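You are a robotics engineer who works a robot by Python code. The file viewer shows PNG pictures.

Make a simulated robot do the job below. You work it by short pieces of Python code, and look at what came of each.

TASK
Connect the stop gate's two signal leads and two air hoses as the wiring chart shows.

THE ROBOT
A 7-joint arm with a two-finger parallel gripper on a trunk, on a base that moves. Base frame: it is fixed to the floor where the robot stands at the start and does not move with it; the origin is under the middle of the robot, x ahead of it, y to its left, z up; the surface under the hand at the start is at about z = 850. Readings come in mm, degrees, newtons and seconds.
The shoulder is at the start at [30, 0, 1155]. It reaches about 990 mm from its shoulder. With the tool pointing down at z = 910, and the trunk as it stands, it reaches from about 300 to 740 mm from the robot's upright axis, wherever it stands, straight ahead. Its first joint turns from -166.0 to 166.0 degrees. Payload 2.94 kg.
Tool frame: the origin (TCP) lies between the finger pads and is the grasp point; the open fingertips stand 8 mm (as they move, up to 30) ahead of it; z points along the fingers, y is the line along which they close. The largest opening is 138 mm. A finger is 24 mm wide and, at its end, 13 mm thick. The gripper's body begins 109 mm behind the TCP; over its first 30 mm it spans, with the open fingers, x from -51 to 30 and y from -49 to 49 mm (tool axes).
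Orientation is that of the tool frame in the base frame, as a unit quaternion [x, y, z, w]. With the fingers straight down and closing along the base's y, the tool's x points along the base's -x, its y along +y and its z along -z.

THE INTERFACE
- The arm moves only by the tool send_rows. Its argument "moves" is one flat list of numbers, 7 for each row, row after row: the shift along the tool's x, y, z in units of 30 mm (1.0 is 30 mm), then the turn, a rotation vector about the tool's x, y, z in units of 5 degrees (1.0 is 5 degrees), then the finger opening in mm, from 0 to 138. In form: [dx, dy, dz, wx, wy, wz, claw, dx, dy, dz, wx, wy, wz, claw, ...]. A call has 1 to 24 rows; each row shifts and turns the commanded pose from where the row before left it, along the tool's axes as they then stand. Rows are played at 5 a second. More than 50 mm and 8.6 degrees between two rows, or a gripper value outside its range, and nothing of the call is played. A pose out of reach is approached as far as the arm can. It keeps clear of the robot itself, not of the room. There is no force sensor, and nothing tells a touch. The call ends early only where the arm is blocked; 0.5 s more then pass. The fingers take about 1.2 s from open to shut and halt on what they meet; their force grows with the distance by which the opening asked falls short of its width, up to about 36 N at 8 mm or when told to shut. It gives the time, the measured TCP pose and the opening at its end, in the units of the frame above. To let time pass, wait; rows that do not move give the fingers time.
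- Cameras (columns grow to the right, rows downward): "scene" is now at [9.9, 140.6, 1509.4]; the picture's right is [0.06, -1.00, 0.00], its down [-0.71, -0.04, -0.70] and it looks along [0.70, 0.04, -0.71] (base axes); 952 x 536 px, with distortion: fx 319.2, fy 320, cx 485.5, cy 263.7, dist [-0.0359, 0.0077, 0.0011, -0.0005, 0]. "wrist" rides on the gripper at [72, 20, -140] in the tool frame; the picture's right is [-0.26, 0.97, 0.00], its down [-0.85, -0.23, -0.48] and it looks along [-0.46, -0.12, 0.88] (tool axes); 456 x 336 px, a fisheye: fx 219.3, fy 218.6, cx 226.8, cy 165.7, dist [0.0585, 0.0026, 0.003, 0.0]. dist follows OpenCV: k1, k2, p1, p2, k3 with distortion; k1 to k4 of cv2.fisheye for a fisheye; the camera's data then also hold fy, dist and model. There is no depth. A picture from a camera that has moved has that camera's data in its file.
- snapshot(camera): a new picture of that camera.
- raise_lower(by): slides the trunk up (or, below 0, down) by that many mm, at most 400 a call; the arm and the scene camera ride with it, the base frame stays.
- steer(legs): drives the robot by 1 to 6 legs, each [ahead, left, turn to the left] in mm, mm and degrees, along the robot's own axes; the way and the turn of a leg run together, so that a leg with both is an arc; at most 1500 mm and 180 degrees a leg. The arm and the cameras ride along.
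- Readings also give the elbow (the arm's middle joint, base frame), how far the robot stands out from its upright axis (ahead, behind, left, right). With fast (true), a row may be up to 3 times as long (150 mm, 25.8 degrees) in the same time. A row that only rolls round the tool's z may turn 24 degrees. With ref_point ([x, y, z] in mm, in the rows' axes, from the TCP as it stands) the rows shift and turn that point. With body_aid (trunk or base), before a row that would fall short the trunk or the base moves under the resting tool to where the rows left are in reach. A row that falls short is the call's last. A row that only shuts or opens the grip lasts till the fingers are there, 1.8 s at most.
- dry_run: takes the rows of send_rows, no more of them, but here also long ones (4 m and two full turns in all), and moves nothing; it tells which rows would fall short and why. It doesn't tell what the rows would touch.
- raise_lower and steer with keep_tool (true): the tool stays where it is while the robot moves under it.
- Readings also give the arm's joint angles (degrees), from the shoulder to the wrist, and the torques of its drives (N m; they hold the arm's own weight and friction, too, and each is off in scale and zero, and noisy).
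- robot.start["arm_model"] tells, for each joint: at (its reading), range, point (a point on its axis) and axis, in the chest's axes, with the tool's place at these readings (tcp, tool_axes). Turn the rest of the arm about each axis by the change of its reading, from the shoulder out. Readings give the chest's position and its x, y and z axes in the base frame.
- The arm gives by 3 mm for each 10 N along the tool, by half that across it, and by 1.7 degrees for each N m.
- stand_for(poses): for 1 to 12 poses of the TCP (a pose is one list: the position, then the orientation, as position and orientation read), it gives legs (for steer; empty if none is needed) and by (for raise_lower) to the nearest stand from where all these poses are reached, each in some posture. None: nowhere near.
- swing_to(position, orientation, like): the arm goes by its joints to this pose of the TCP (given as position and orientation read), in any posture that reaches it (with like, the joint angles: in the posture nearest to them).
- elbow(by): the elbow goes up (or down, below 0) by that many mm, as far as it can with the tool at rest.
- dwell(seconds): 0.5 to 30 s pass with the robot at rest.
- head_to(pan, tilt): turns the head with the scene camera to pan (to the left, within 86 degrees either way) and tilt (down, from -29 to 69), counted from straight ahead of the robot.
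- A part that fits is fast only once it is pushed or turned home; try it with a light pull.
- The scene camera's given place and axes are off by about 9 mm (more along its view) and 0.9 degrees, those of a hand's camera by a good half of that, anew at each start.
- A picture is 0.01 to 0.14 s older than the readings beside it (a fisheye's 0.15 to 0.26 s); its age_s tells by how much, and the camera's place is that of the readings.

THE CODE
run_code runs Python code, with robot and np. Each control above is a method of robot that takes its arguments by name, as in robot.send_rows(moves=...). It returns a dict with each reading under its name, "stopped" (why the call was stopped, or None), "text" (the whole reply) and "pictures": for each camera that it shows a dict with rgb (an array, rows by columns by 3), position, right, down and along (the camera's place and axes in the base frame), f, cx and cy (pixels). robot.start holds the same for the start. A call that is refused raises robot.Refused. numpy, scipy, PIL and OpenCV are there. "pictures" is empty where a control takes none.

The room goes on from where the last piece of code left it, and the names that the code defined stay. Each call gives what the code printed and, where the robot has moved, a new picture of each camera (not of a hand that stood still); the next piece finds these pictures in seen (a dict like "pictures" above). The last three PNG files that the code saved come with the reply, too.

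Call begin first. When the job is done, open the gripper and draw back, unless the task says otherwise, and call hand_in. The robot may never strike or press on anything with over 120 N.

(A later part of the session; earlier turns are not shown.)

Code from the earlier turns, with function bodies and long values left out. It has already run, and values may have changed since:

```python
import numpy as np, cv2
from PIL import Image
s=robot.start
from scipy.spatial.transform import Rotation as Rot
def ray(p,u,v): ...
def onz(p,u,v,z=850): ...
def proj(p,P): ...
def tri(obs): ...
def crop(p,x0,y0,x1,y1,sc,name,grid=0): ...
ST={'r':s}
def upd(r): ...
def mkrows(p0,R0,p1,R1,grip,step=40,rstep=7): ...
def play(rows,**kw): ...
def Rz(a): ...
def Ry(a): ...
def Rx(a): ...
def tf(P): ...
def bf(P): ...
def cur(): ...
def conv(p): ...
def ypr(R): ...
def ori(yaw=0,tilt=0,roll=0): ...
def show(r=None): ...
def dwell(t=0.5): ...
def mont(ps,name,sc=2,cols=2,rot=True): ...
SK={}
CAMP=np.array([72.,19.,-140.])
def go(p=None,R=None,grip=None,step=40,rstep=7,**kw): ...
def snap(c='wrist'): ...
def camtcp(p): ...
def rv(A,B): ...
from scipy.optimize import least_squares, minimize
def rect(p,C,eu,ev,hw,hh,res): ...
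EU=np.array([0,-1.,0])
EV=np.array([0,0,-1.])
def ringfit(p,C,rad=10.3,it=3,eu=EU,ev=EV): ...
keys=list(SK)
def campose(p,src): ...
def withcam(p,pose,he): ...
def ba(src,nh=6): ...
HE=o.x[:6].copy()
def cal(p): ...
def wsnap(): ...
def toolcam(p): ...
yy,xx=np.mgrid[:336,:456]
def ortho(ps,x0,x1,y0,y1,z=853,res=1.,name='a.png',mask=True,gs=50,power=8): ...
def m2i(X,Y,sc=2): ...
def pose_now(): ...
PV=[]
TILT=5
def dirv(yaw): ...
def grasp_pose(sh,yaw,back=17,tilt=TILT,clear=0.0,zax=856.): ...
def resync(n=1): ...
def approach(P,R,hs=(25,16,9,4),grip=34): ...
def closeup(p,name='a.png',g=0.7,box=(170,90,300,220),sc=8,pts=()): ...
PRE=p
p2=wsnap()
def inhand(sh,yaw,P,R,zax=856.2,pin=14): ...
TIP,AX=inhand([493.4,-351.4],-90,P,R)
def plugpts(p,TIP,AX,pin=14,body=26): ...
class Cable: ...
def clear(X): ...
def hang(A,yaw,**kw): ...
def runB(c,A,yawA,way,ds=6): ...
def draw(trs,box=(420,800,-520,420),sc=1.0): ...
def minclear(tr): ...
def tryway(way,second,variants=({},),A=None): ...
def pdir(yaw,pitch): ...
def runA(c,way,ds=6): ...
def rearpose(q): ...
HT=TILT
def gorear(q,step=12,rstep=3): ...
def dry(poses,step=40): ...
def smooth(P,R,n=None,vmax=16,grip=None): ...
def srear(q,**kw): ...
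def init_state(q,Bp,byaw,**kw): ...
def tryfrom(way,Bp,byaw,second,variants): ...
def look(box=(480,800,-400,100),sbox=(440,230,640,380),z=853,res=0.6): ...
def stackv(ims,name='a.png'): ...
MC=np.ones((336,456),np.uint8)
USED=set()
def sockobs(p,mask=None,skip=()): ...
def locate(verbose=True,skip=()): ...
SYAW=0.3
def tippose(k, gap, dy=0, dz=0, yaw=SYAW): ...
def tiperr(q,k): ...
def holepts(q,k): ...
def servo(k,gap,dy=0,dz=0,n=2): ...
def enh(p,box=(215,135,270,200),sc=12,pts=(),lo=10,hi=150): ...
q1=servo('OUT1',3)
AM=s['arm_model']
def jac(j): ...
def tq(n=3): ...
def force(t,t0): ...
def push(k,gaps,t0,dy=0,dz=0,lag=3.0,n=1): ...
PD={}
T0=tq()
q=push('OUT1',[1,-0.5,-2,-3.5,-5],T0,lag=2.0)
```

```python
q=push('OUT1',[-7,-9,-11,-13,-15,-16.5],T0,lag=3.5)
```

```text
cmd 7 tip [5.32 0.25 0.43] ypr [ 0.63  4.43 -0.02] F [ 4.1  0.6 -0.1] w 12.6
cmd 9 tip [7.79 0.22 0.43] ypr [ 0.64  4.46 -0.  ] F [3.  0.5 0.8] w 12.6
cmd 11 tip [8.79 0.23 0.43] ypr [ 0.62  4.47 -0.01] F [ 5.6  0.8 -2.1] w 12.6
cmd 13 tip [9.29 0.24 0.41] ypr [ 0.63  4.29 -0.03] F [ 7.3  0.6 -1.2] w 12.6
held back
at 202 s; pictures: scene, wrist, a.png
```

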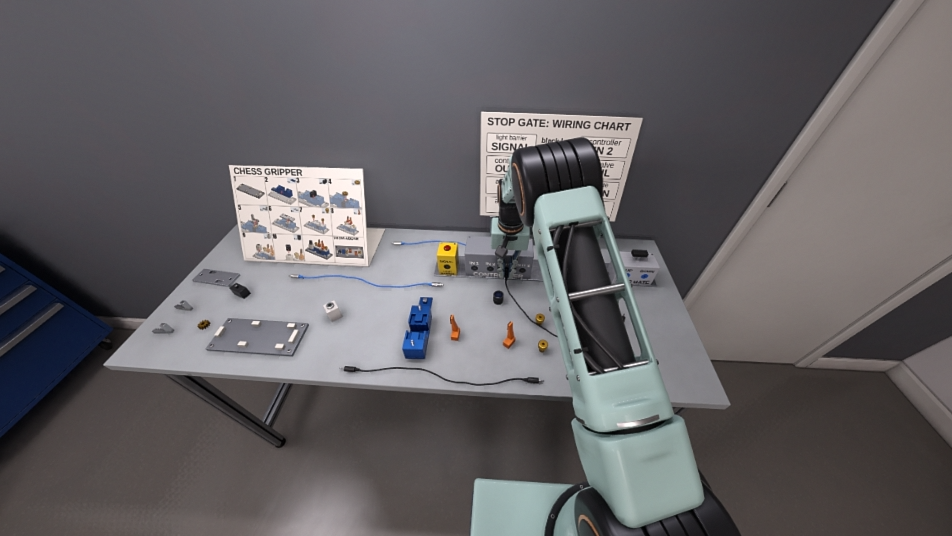

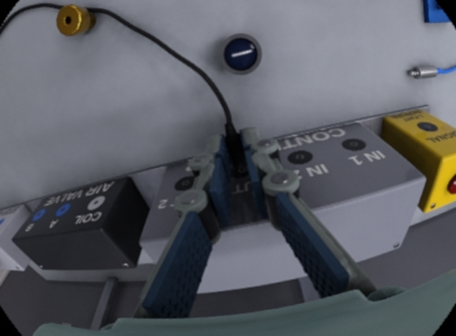

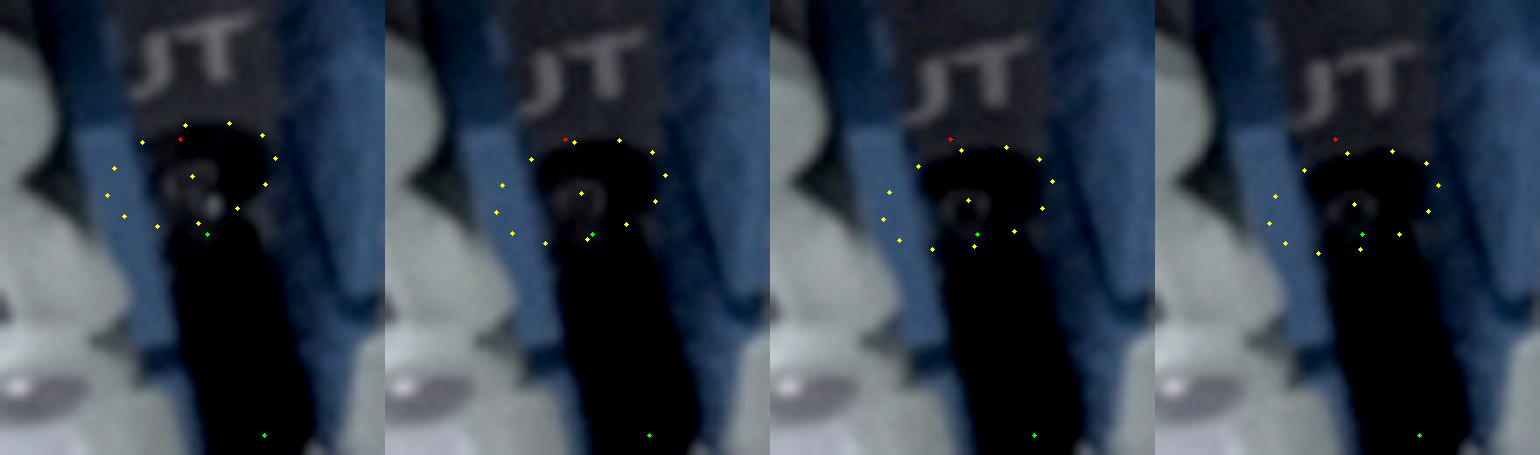

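```python
q=push('OUT1',[-14.5,-16,-17.5,-19,-20.5],T0,lag=6.5,n=2)
```

```text
cmd 14.5 tip [9.84 0.22 0.42] ypr [ 0.62  4.17 -0.04] F [ 9.1  0.7 -1.3] w 12.6
cmd 16 tip [10.58  0.2   0.41] ypr [ 0.61  4.14 -0.03] F [11.4  1.1 -3.4] w 12.6
cmd 17.5 tip [13.85  0.33  0.37] ypr [ 0.59  4.18 -0.05] F [ 9.2  1.2 -1.9] w 12.6
cmd 19 tip [14.83  0.26  0.39] ypr [ 0.61  4.28 -0.03] F [ 9.5  0.8 -2. ] w 12.6
cmd 20.5 tip [14.85  0.25  0.36] ypr [ 0.6   4.18 -0.03] F [11.2  0.8 -2.3] w 12.6
at 210 s; pictures: scene, wrist, a.png
```

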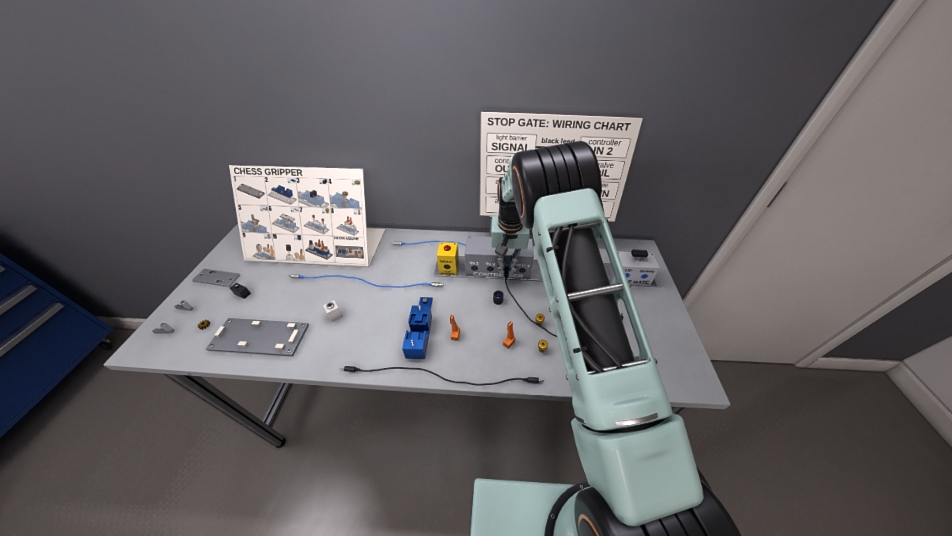

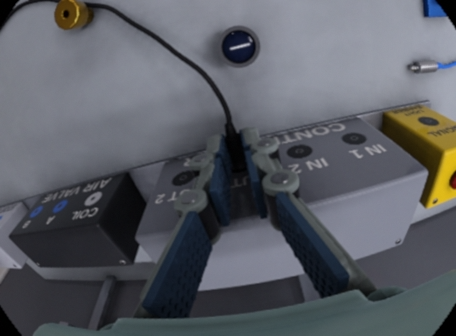

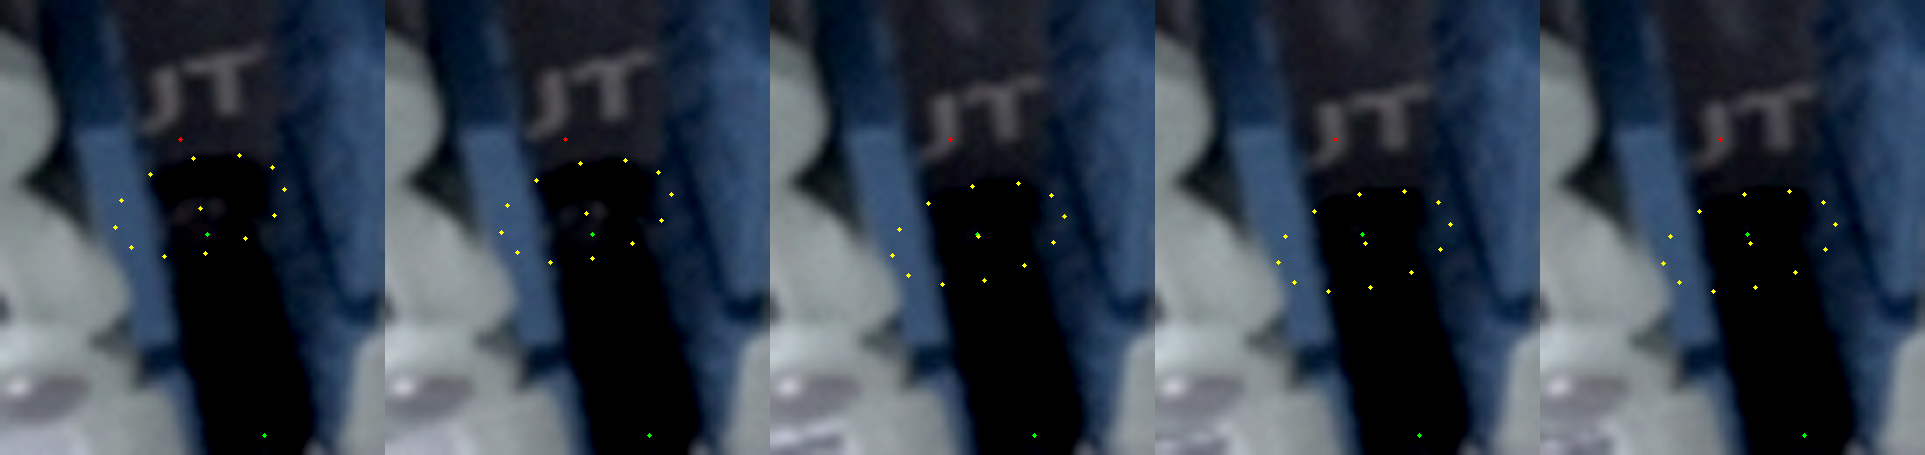

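```python
q=push('OUT1',[-22.5,-18,-15,-13.5,-12.5,-19,-15.3],T0,lag=9,n=2)
```

```text
cmd 22.5 tip [14.82  0.23  0.39] ypr [ 0.58  4.03 -0.04] F [14.7  1.1 -3.7] w 12.6
cmd 18 tip [14.87  0.24  0.36] ypr [0.59 4.26 0.  ] F [ 7.5  0.5 -1.3] w 12.6
cmd 15 tip [14.86  0.25  0.43] ypr [0.62 4.73 0.02] F [ 0.4  0.1 -1. ] w 12.6
cmd 13.5 tip [14.86  0.26  0.43] ypr [0.63 4.77 0.03] F [-2.9 -0.2  0.7] w 12.6
cmd 12.5 tip [14.8   0.18  0.52] ypr [0.66 5.11 0.07] F [-4.  -0.3 -0.6] w 12.6
cmd 19 tip [14.85  0.21  0.43] ypr [0.64 4.49 0.01] F [ 6.3  0.6 -2.1] w 12.6
cmd 15.3 tip [14.85  0.22  0.43] ypr [0.65 4.56 0.02] F [2.6 0.1 0.6] w 12.6
at 221 s; pictures: scene, wrist
```

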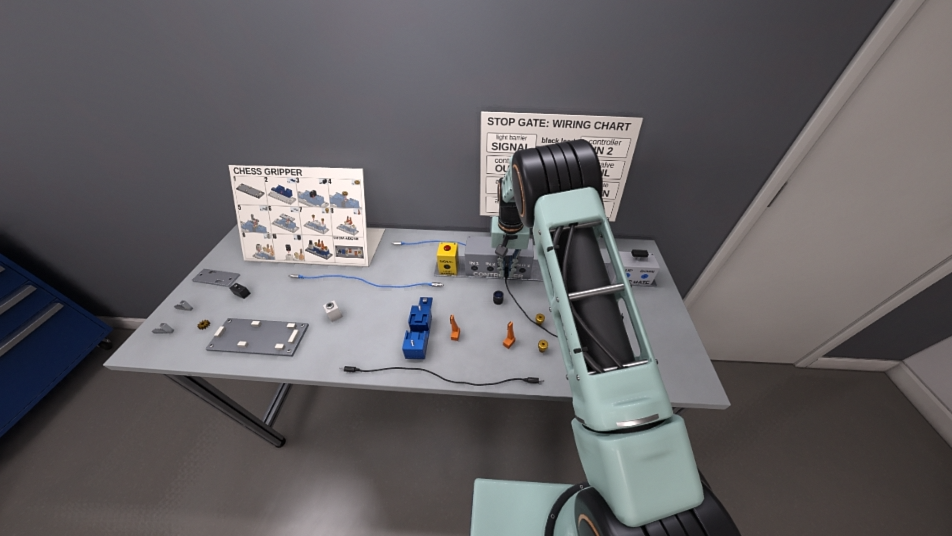

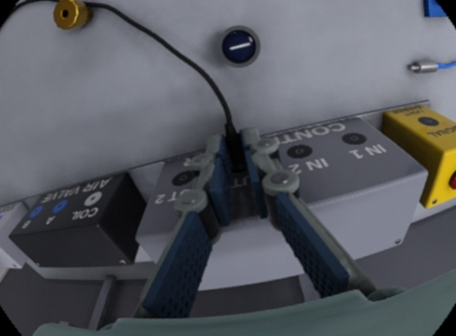

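```python
def release(k,w=28):
    go(grip=w);dwell()
    P,R=ST['cmd'];go(P+[-2,0,15],step=8);go(P+[-15,0,80],step=20);USED.add(k)
release('OUT1');go(grip=90);dwell()
pa=wsnap()
go([660,-330,960],ori(0,0),step=30);dwell();pb=wsnap();show()
ortho([pb],480,800,-500,0,z=856,res=0.4,mask=False,name='a.png',gs=20)
closeup(pa,'b.png',box=(170,60,300,190))
```

```text
t 228.6 p [ 661.92 -330.4   962.8 ] yaw,tilt,roll [ 0.09 -0.33  0.15] w 90.0 j [13.7, 45.6, -8.3, 88.8, 8.2, 46.6, -25.0] base [ 114.23 -150.29] 0.2 chest z 1225.6
at 229 s; pictures: scene, wrist, a.png, b.png
```

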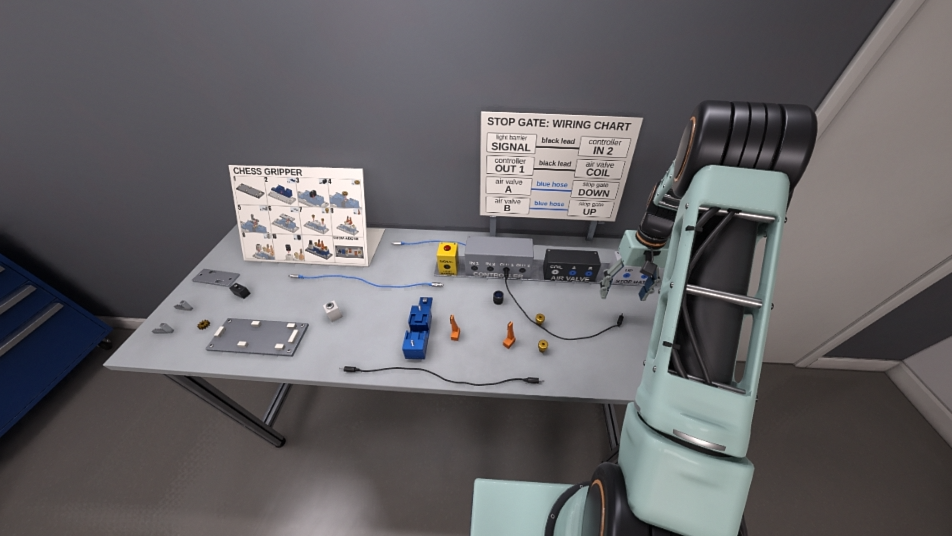

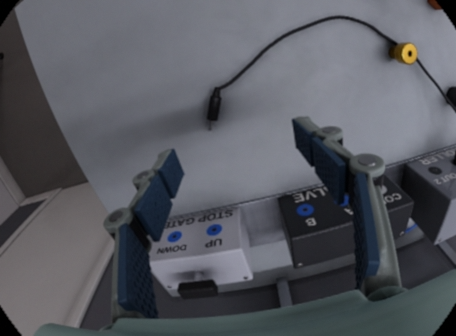

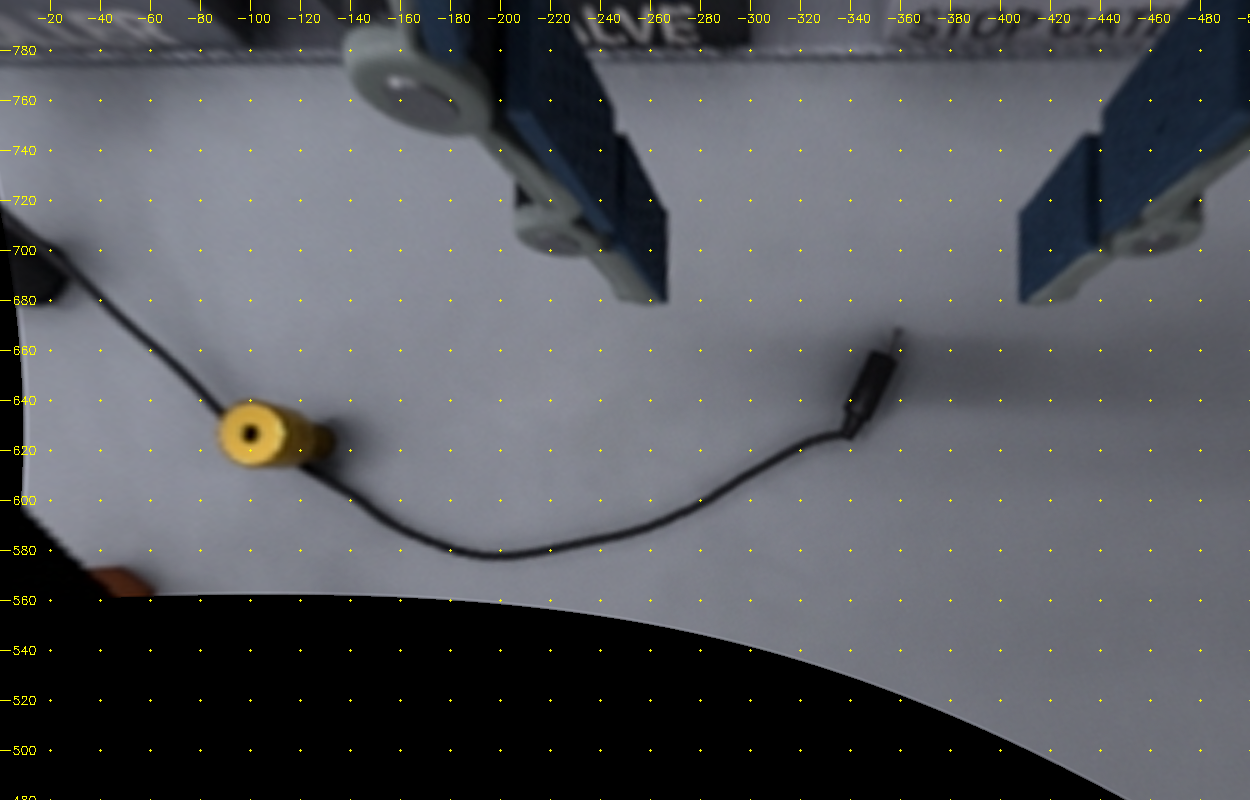

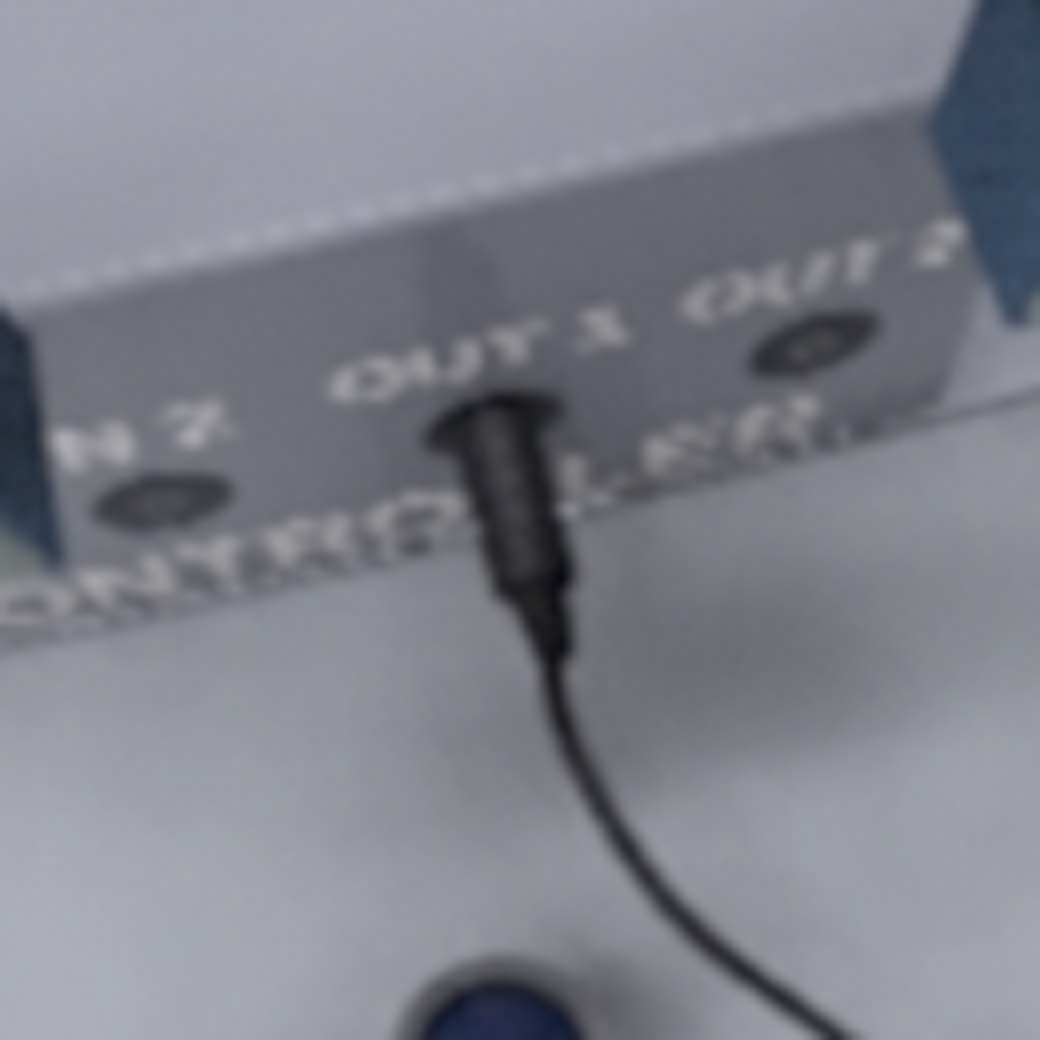

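```python
def topview(c,yaw,z=915,grip=90,tilt=0):
    R=ori(yaw,tilt);off=R@(CAMP+HE[:3])
    P=np.array([c[0]-off[0],c[1]-off[1],z]);go(P,R,grip=grip,step=30);dwell();return wsnap()
def plugpatch(p,sh,yaw,zax=856.2,res=0.1,body=26,rad=6.2,pin=14):
    d=dirv(yaw);n=np.array([d[1],-d[0],0])
    C=np.array([sh[0],sh[1],zax])-d*12
    c=rect(p,C,d,n,36,16,res);c=np.clip((c/255.)**.7*255,0,255).astype(np.uint8)
    f=lambda a,b:(int(round((a+12+36)/res)),int(round((b+16)/res)))
    for a in range(-45,25,5): cv2.line(c,f(a,-16),f(a,-15 if a%10 else -14),(255,255,0),1)
    for a,b in [(0,-rad),(0,rad),(-body,-rad),(-body,rad),(pin,0),(-body-10,0),(0,0),(-body,0)]: cv2.circle(c,f(a,b),2,(255,0,0),-1)
    return c
def fitplug(p,sh,yaw,zax=856.2):
    x=np.array([sh[0],sh[1],yaw],float)
    for it in range(3):
        d=dirv(x[2]);n=np.array([d[1],-d[0],0]);C=np.array([x[0],x[1],zax])
        res=.25;us=np.arange(-32-10,32-10+1e-6,res);vs=np.arange(-13,13+1e-6,res);U,V=np.meshgrid(us,vs)
        im=rect(p,C-10*d,d,n,32,13,res).astype(float).mean(2);m=(U>-33)&(U<8)
        I=np.log(np.maximum(im[m],35));u=U[m];v=V[m]
        def f(y):
            a=np.radians(y[2]);uu=(u-y[0])*np.cos(a)+(v-y[1])*np.sin(a);vv=-(u-y[0])*np.sin(a)+(v-y[1])*np.cos(a)
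            sg=lambda t:1/(1+np.exp(np.clip(-t/.45,-30,30)))
            M=np.maximum(sg(-uu)*sg(uu+26)*sg(6.1-abs(vv)),sg(-uu-20)*sg(4.2+(uu+26)*.16-abs(vv)))
            A=np.stack([M,1-M,(1-M)*u,(1-M)*v],1);return A@np.linalg.lstsq(A,I,rcond=None)[0]-I
        y=least_squares(f,[0,0,0]).x
        x[:2]+=(d*y[0]+n*y[1])[:2];x[2]-=y[2]
    return x[:2],x[2]
p=topview([646,-348],-25)
sh,yw=fitplug(p,[657,-354],-25);print(sh,yw)
print(fitplug(PV[1],[493,-351],-90))
Image.fromarray(plugpatch(p,sh,yw)).save('a.png')
```

```text
[ 656.49 -354.75] -25.79720111841265
(array([ 493.38, -351.77]), np.float64(-89.60324314736926))
at 230 s; pictures: scene, wrist, a.png
```

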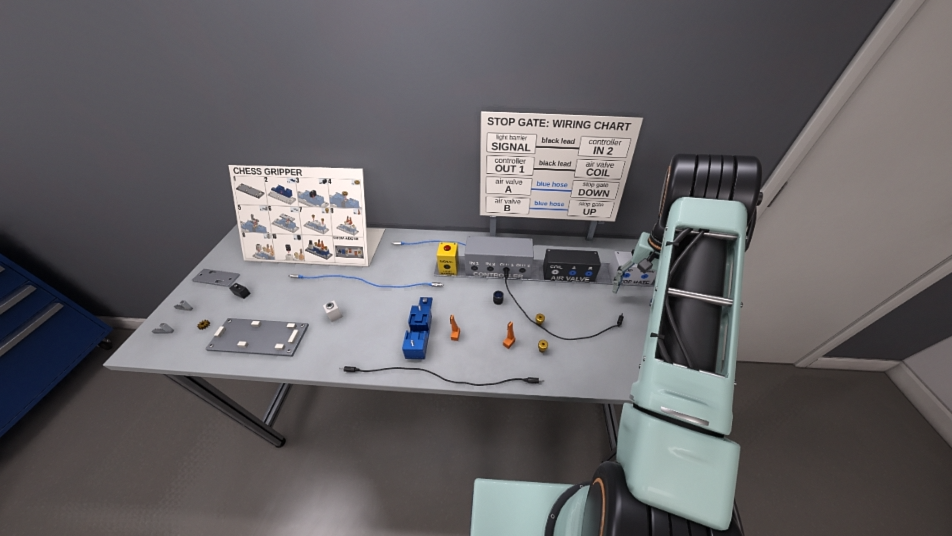

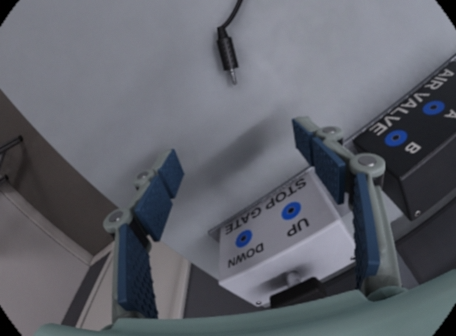

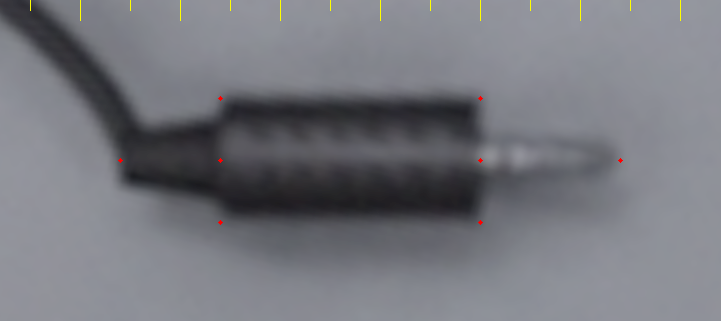

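```python
def pick(sh,yw,back=17,tilt=TILT,zax=856.2,pin=14,grip=34,dz=0):
    global TIP,AX,HT,PRE,POST
    P,R=grasp_pose(sh,yw,back=back,tilt=tilt,zax=zax)
    go(P+[0,0,40],R,grip=grip,step=25)
    approach(P,R,grip=grip);t0=tq(2)
    go(P+[0,0,1.5],R);t=tq(1);print('F',force(t,t0).round(1))
    go(P+[0,0,dz],R);t=tq(2);print('F',force(t,t0).round(1),pose_now()[0]-P)
    PRE=wsnap()
    go(grip=19);go(grip=0);dwell();show()
    TIP,AX=inhand(sh,yw,P,R,zax,pin);TIP[1]=-.45;HT=tilt
    go(P+[0,0,15],step=8);dwell();POST=wsnap();print(TIP,AX)
    Image.fromarray(np.hstack([enh(q,box=(210,115,270,195),sc=10,pts=plugpts(q,TIP,AX,**PD)) for q in (p2,PRE,POST)])).save('a.png')
pick(sh,yw)
```

```text
offset [ 1.62 -0.55  1.83] [-0.01  0.3   0.23] sd [0.32 0.34 0.18]
F [ 0.2 -0.2 -0.6]
F [ 2.7 -0.5 -4.4] [0.48 1.21 0.64]
t 241.3 p [ 640.68 -346.49  878.6 ] yaw,tilt,roll [-26.1    5.09  -0.04] w 12.7 j [12.8, 50.9, -11.7, 97.6, 18.3, 28.2, -9.5] base [ 114.23 -150.29] 0.2 chest z 1225.7
[-30.88  -0.45  25.23] [-1.    0.    0.09]
at 243 s; pictures: scene, wrist, a.png
```

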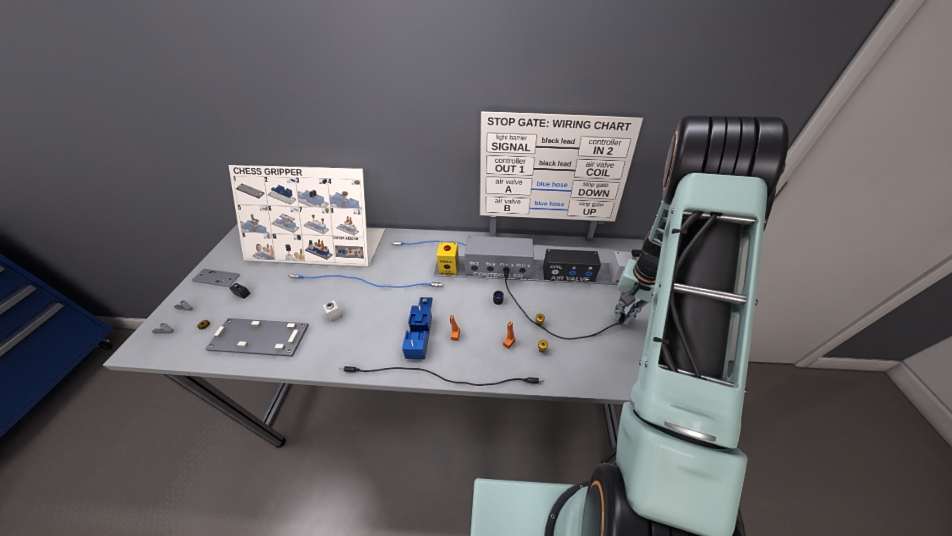

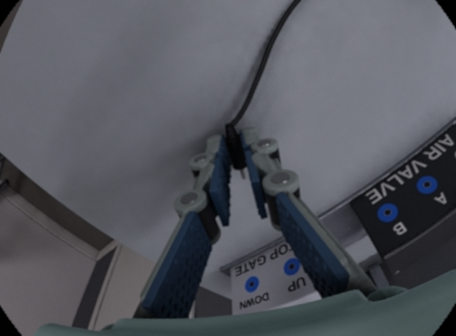

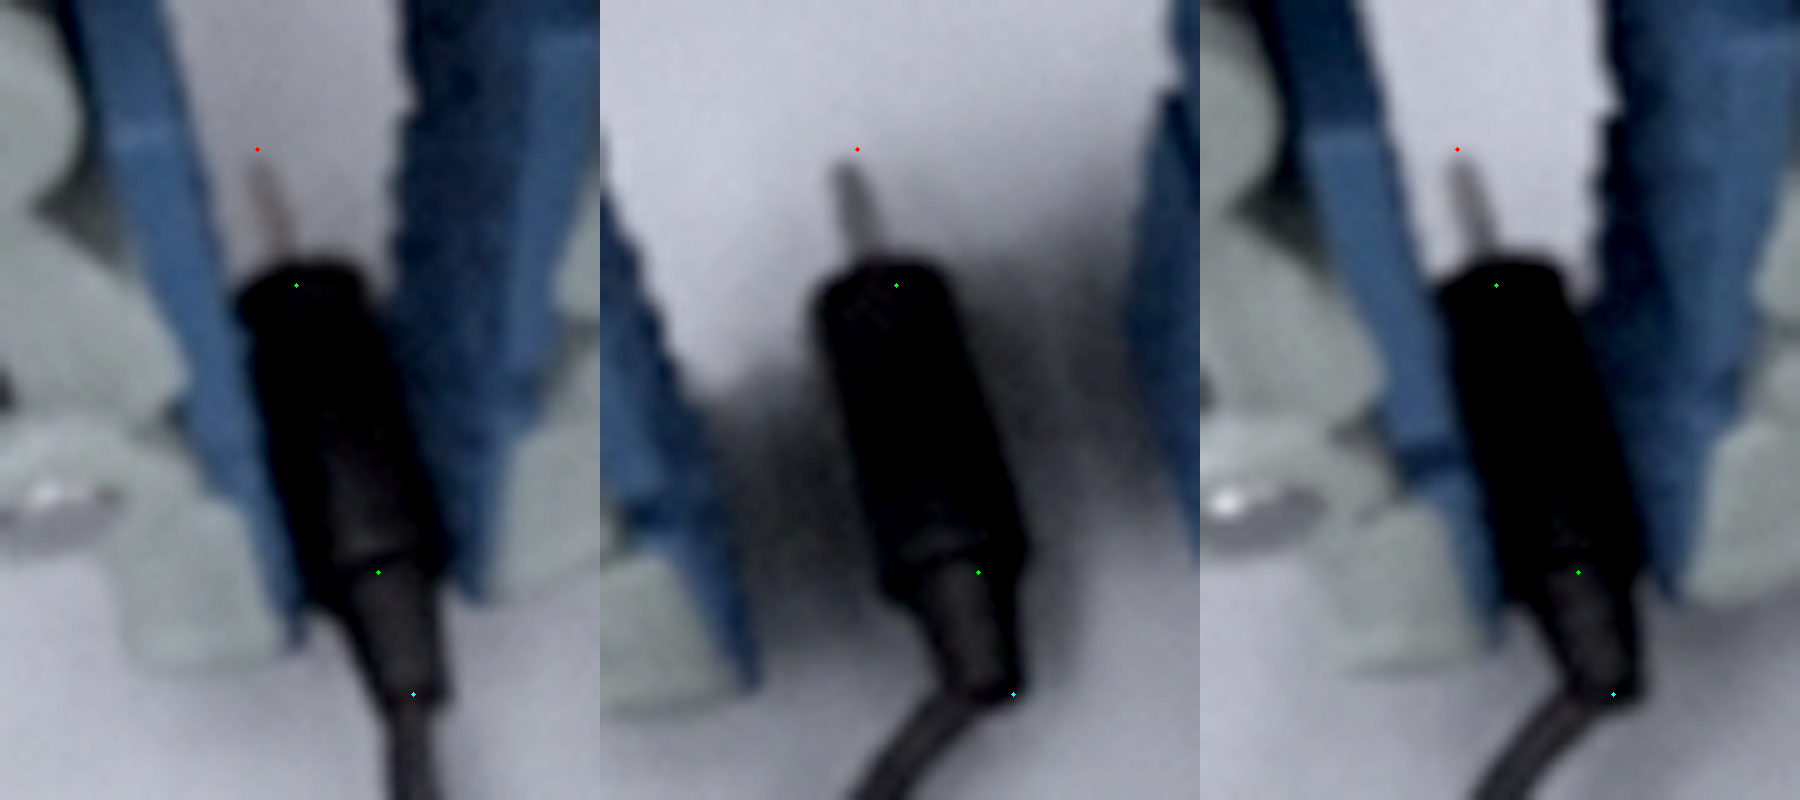

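```python
ims=[]
for q_ in [(660,-280,890,-10,0),(695,-215,896,0,0)]:
    srear(q_,vmax=8);dwell();ims.append(look())
stackv(ims)
```

```text
at 250 s; pictures: scene, wrist, a.png
```

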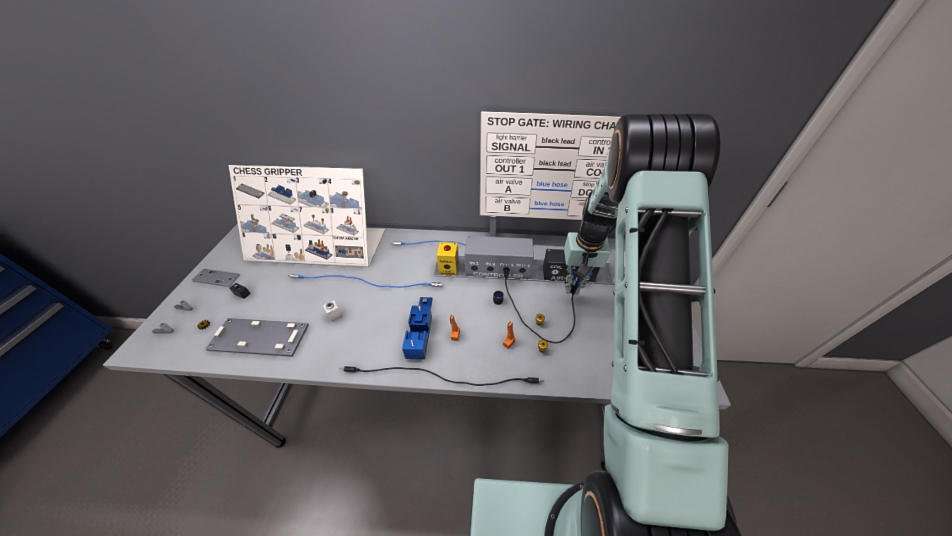

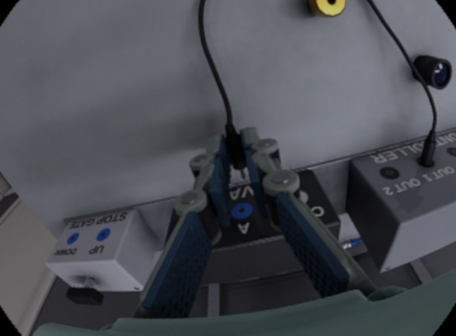

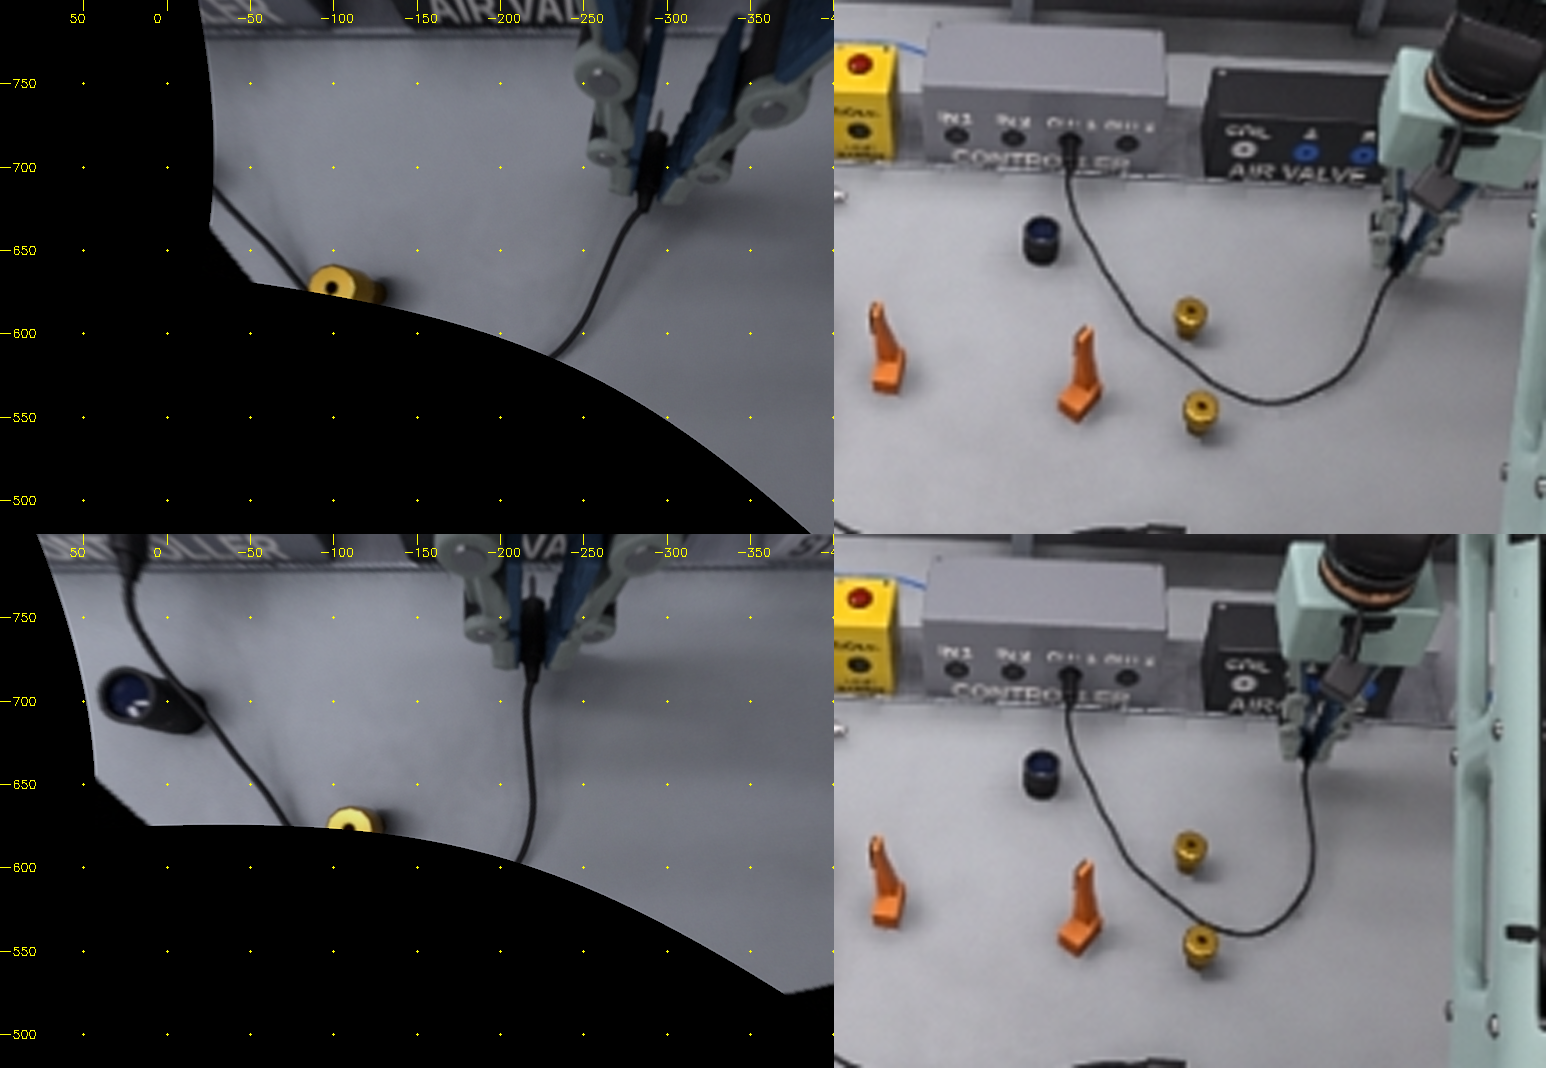

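```python
srear((714,-200,895,0,0),vmax=6)
smooth(*tippose('COIL',10),vmax=6);dwell()
q1=servo('COIL',3)
Image.fromarray(enh(q1,pts=plugpts(q1,TIP,AX)+holepts(q1,'COIL'))).save('b.png')
ST['cmd']=q1['pose'];go(*tippose('COIL',2));T0=tq()
q=push('COIL',[0.5,-1,-2.5,-4,-6],T0,lag=2.2)
```

```text
locate ['IN2', 'OUT2', 'B', 'UP', 'DOWN'] corr [-0.04 -0.4  -0.53 -0.01  0.01 -0.03] res [ 0.02  0.   -0.09 -0.02  0.08  0.03 -0.06  0.02  0.   -0.06]
tip err [-3.09  0.09  0.82] [0.36 4.79 0.06] [0.02, -22.55, -1.11, -6.6, 0.02, -0.08, -0.07]
cmd -0.5 tip [-0.43  0.29  0.84] ypr [0.36 4.82 0.07] F [ 0.1  0.1 -0.2] w 12.7
cmd 1 tip [0.53 0.35 0.75] ypr [0.36 4.8  0.07] F [-0.1 -0.1  0.4] w 12.7
cmd 2.5 tip [2.22 0.01 0.77] ypr [0.35 4.79 0.07] F [-0.2  0.3  0.7] w 12.7
cmd 4 tip [ 3.64 -0.26  0.6 ] ypr [0.32 4.67 0.04] F [2.2 0.7 0.7] w 12.7
cmd 6 tip [ 4.84 -0.34  0.55] ypr [0.42 4.71 0.15] F [ 4.1 -0.8 -1.5] w 12.7
at 263 s; pictures: scene, wrist, b.png, a.png
```

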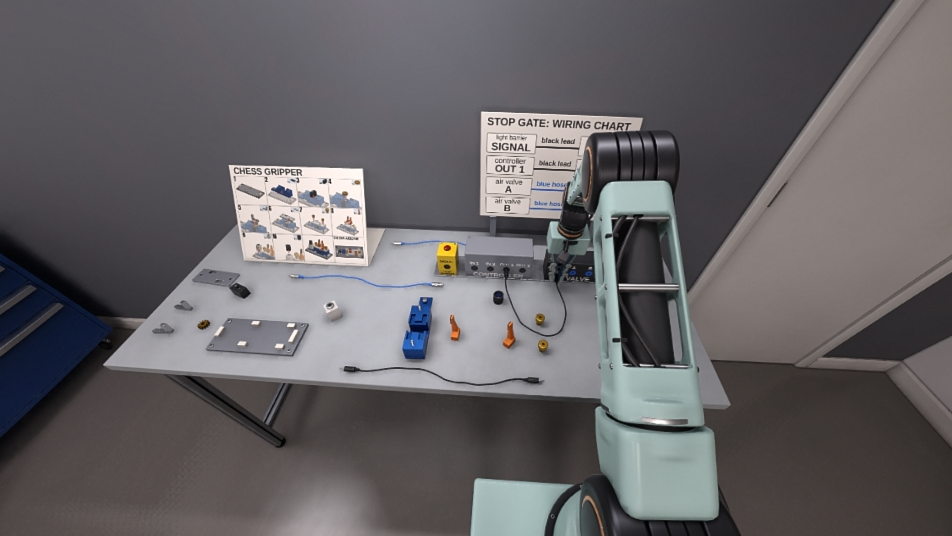

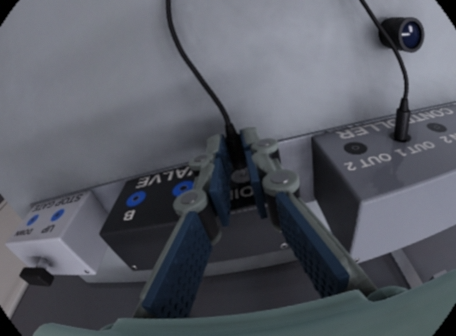

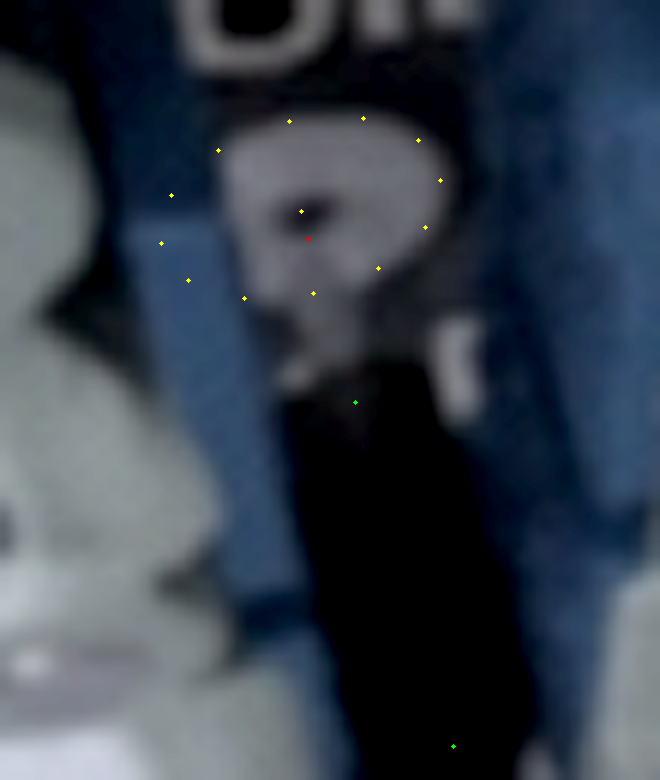

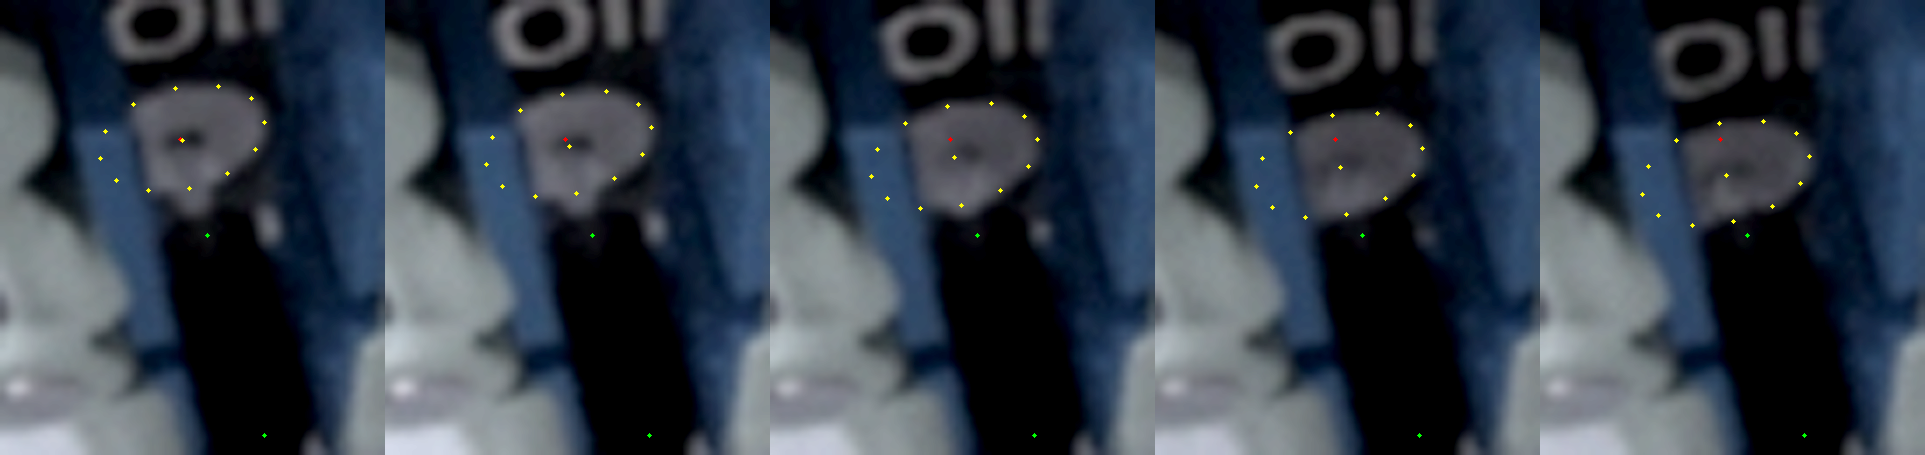

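```python
q=push('COIL',[-9,-12,-14,-16,-18,-20,-22],T0,lag=7.5,n=1)
```

```text
cmd 9 tip [ 7.9  -0.22  0.57] ypr [0.31 4.61 0.04] F [4.7 0.2 0. ] w 12.7
cmd 12 tip [ 8.6  -0.3   0.56] ypr [0.4  4.53 0.15] F [ 6.8 -1.1 -0.9] w 12.7
cmd 14 tip [ 9.27 -0.21  0.53] ypr [0.28 4.31 0.04] F [ 9.1  0.4 -1.8] w 12.7
cmd 16 tip [10.09 -0.18  0.52] ypr [0.36 4.12 0.13] F [11.8 -0.7 -1.7] w 12.7
cmd 18 tip [13.77 -0.27  0.51] ypr [0.37 4.23 0.15] F [ 9.3 -0.7 -0.5] w 12.7
cmd 20 tip [14.29 -0.25  0.52] ypr [0.36 4.18 0.15] F [10.8 -1.  -0.7] w 12.7
cmd 22 tip [14.31 -0.22  0.5 ] ypr [0.34 4.12 0.16] F [14.6 -1.  -2.1] w 12.7
held back
at 271 s; pictures: scene, wrist
```

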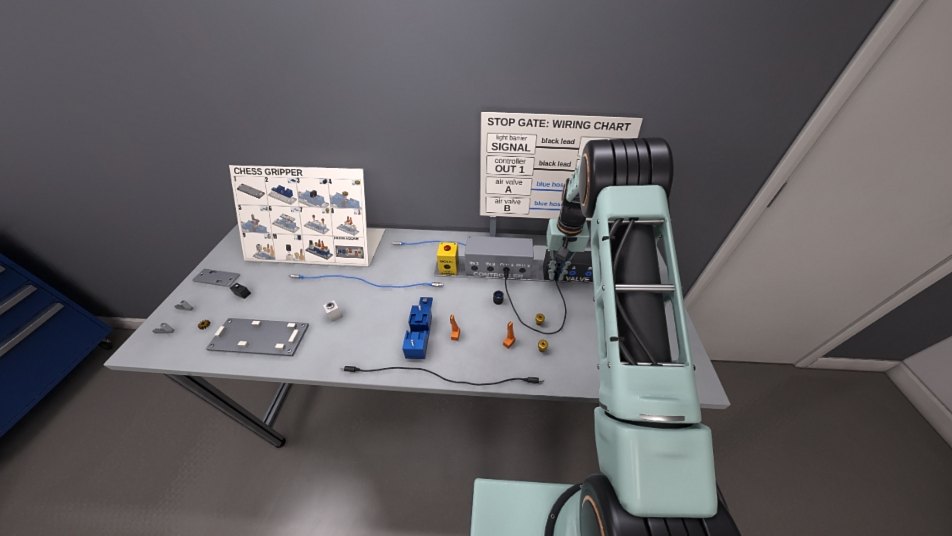

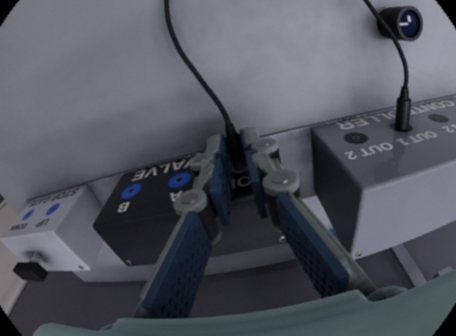

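```python
q=push('COIL',[-15,-12,-18.5,-14.8],T0,lag=9,n=1)
release('COIL');go([680,-100,1040],ori(0,-10),grip=138);dwell();pa=wsnap()
go([600,60,1030],ori(0,-10));dwell();pb=wsnap()
go([540,280,1010],ori(0,-10));dwell();pc=wsnap()
ortho([pa,pb,pc],410,810,-300,450,z=853,res=0.45,gs=20)
```

```text
cmd 15 tip [14.33 -0.17  0.51] ypr [0.28 4.64 0.03] F [2.8 0.5 0.7] w 12.7
cmd 12 tip [14.29 -0.23  0.61] ypr [0.33 4.95 0.05] F [-3.7  0.2  3.4] w 12.7
cmd 18.5 tip [14.33 -0.23  0.52] ypr [0.36 4.3  0.13] F [ 8.9 -1.1 -0.4] w 12.7
cmd 14.8 tip [14.3  -0.26  0.61] ypr [0.39 4.55 0.14] F [ 2.5 -1.4  3. ] w 12.7
at 284 s; pictures: scene, wrist, a.png
```

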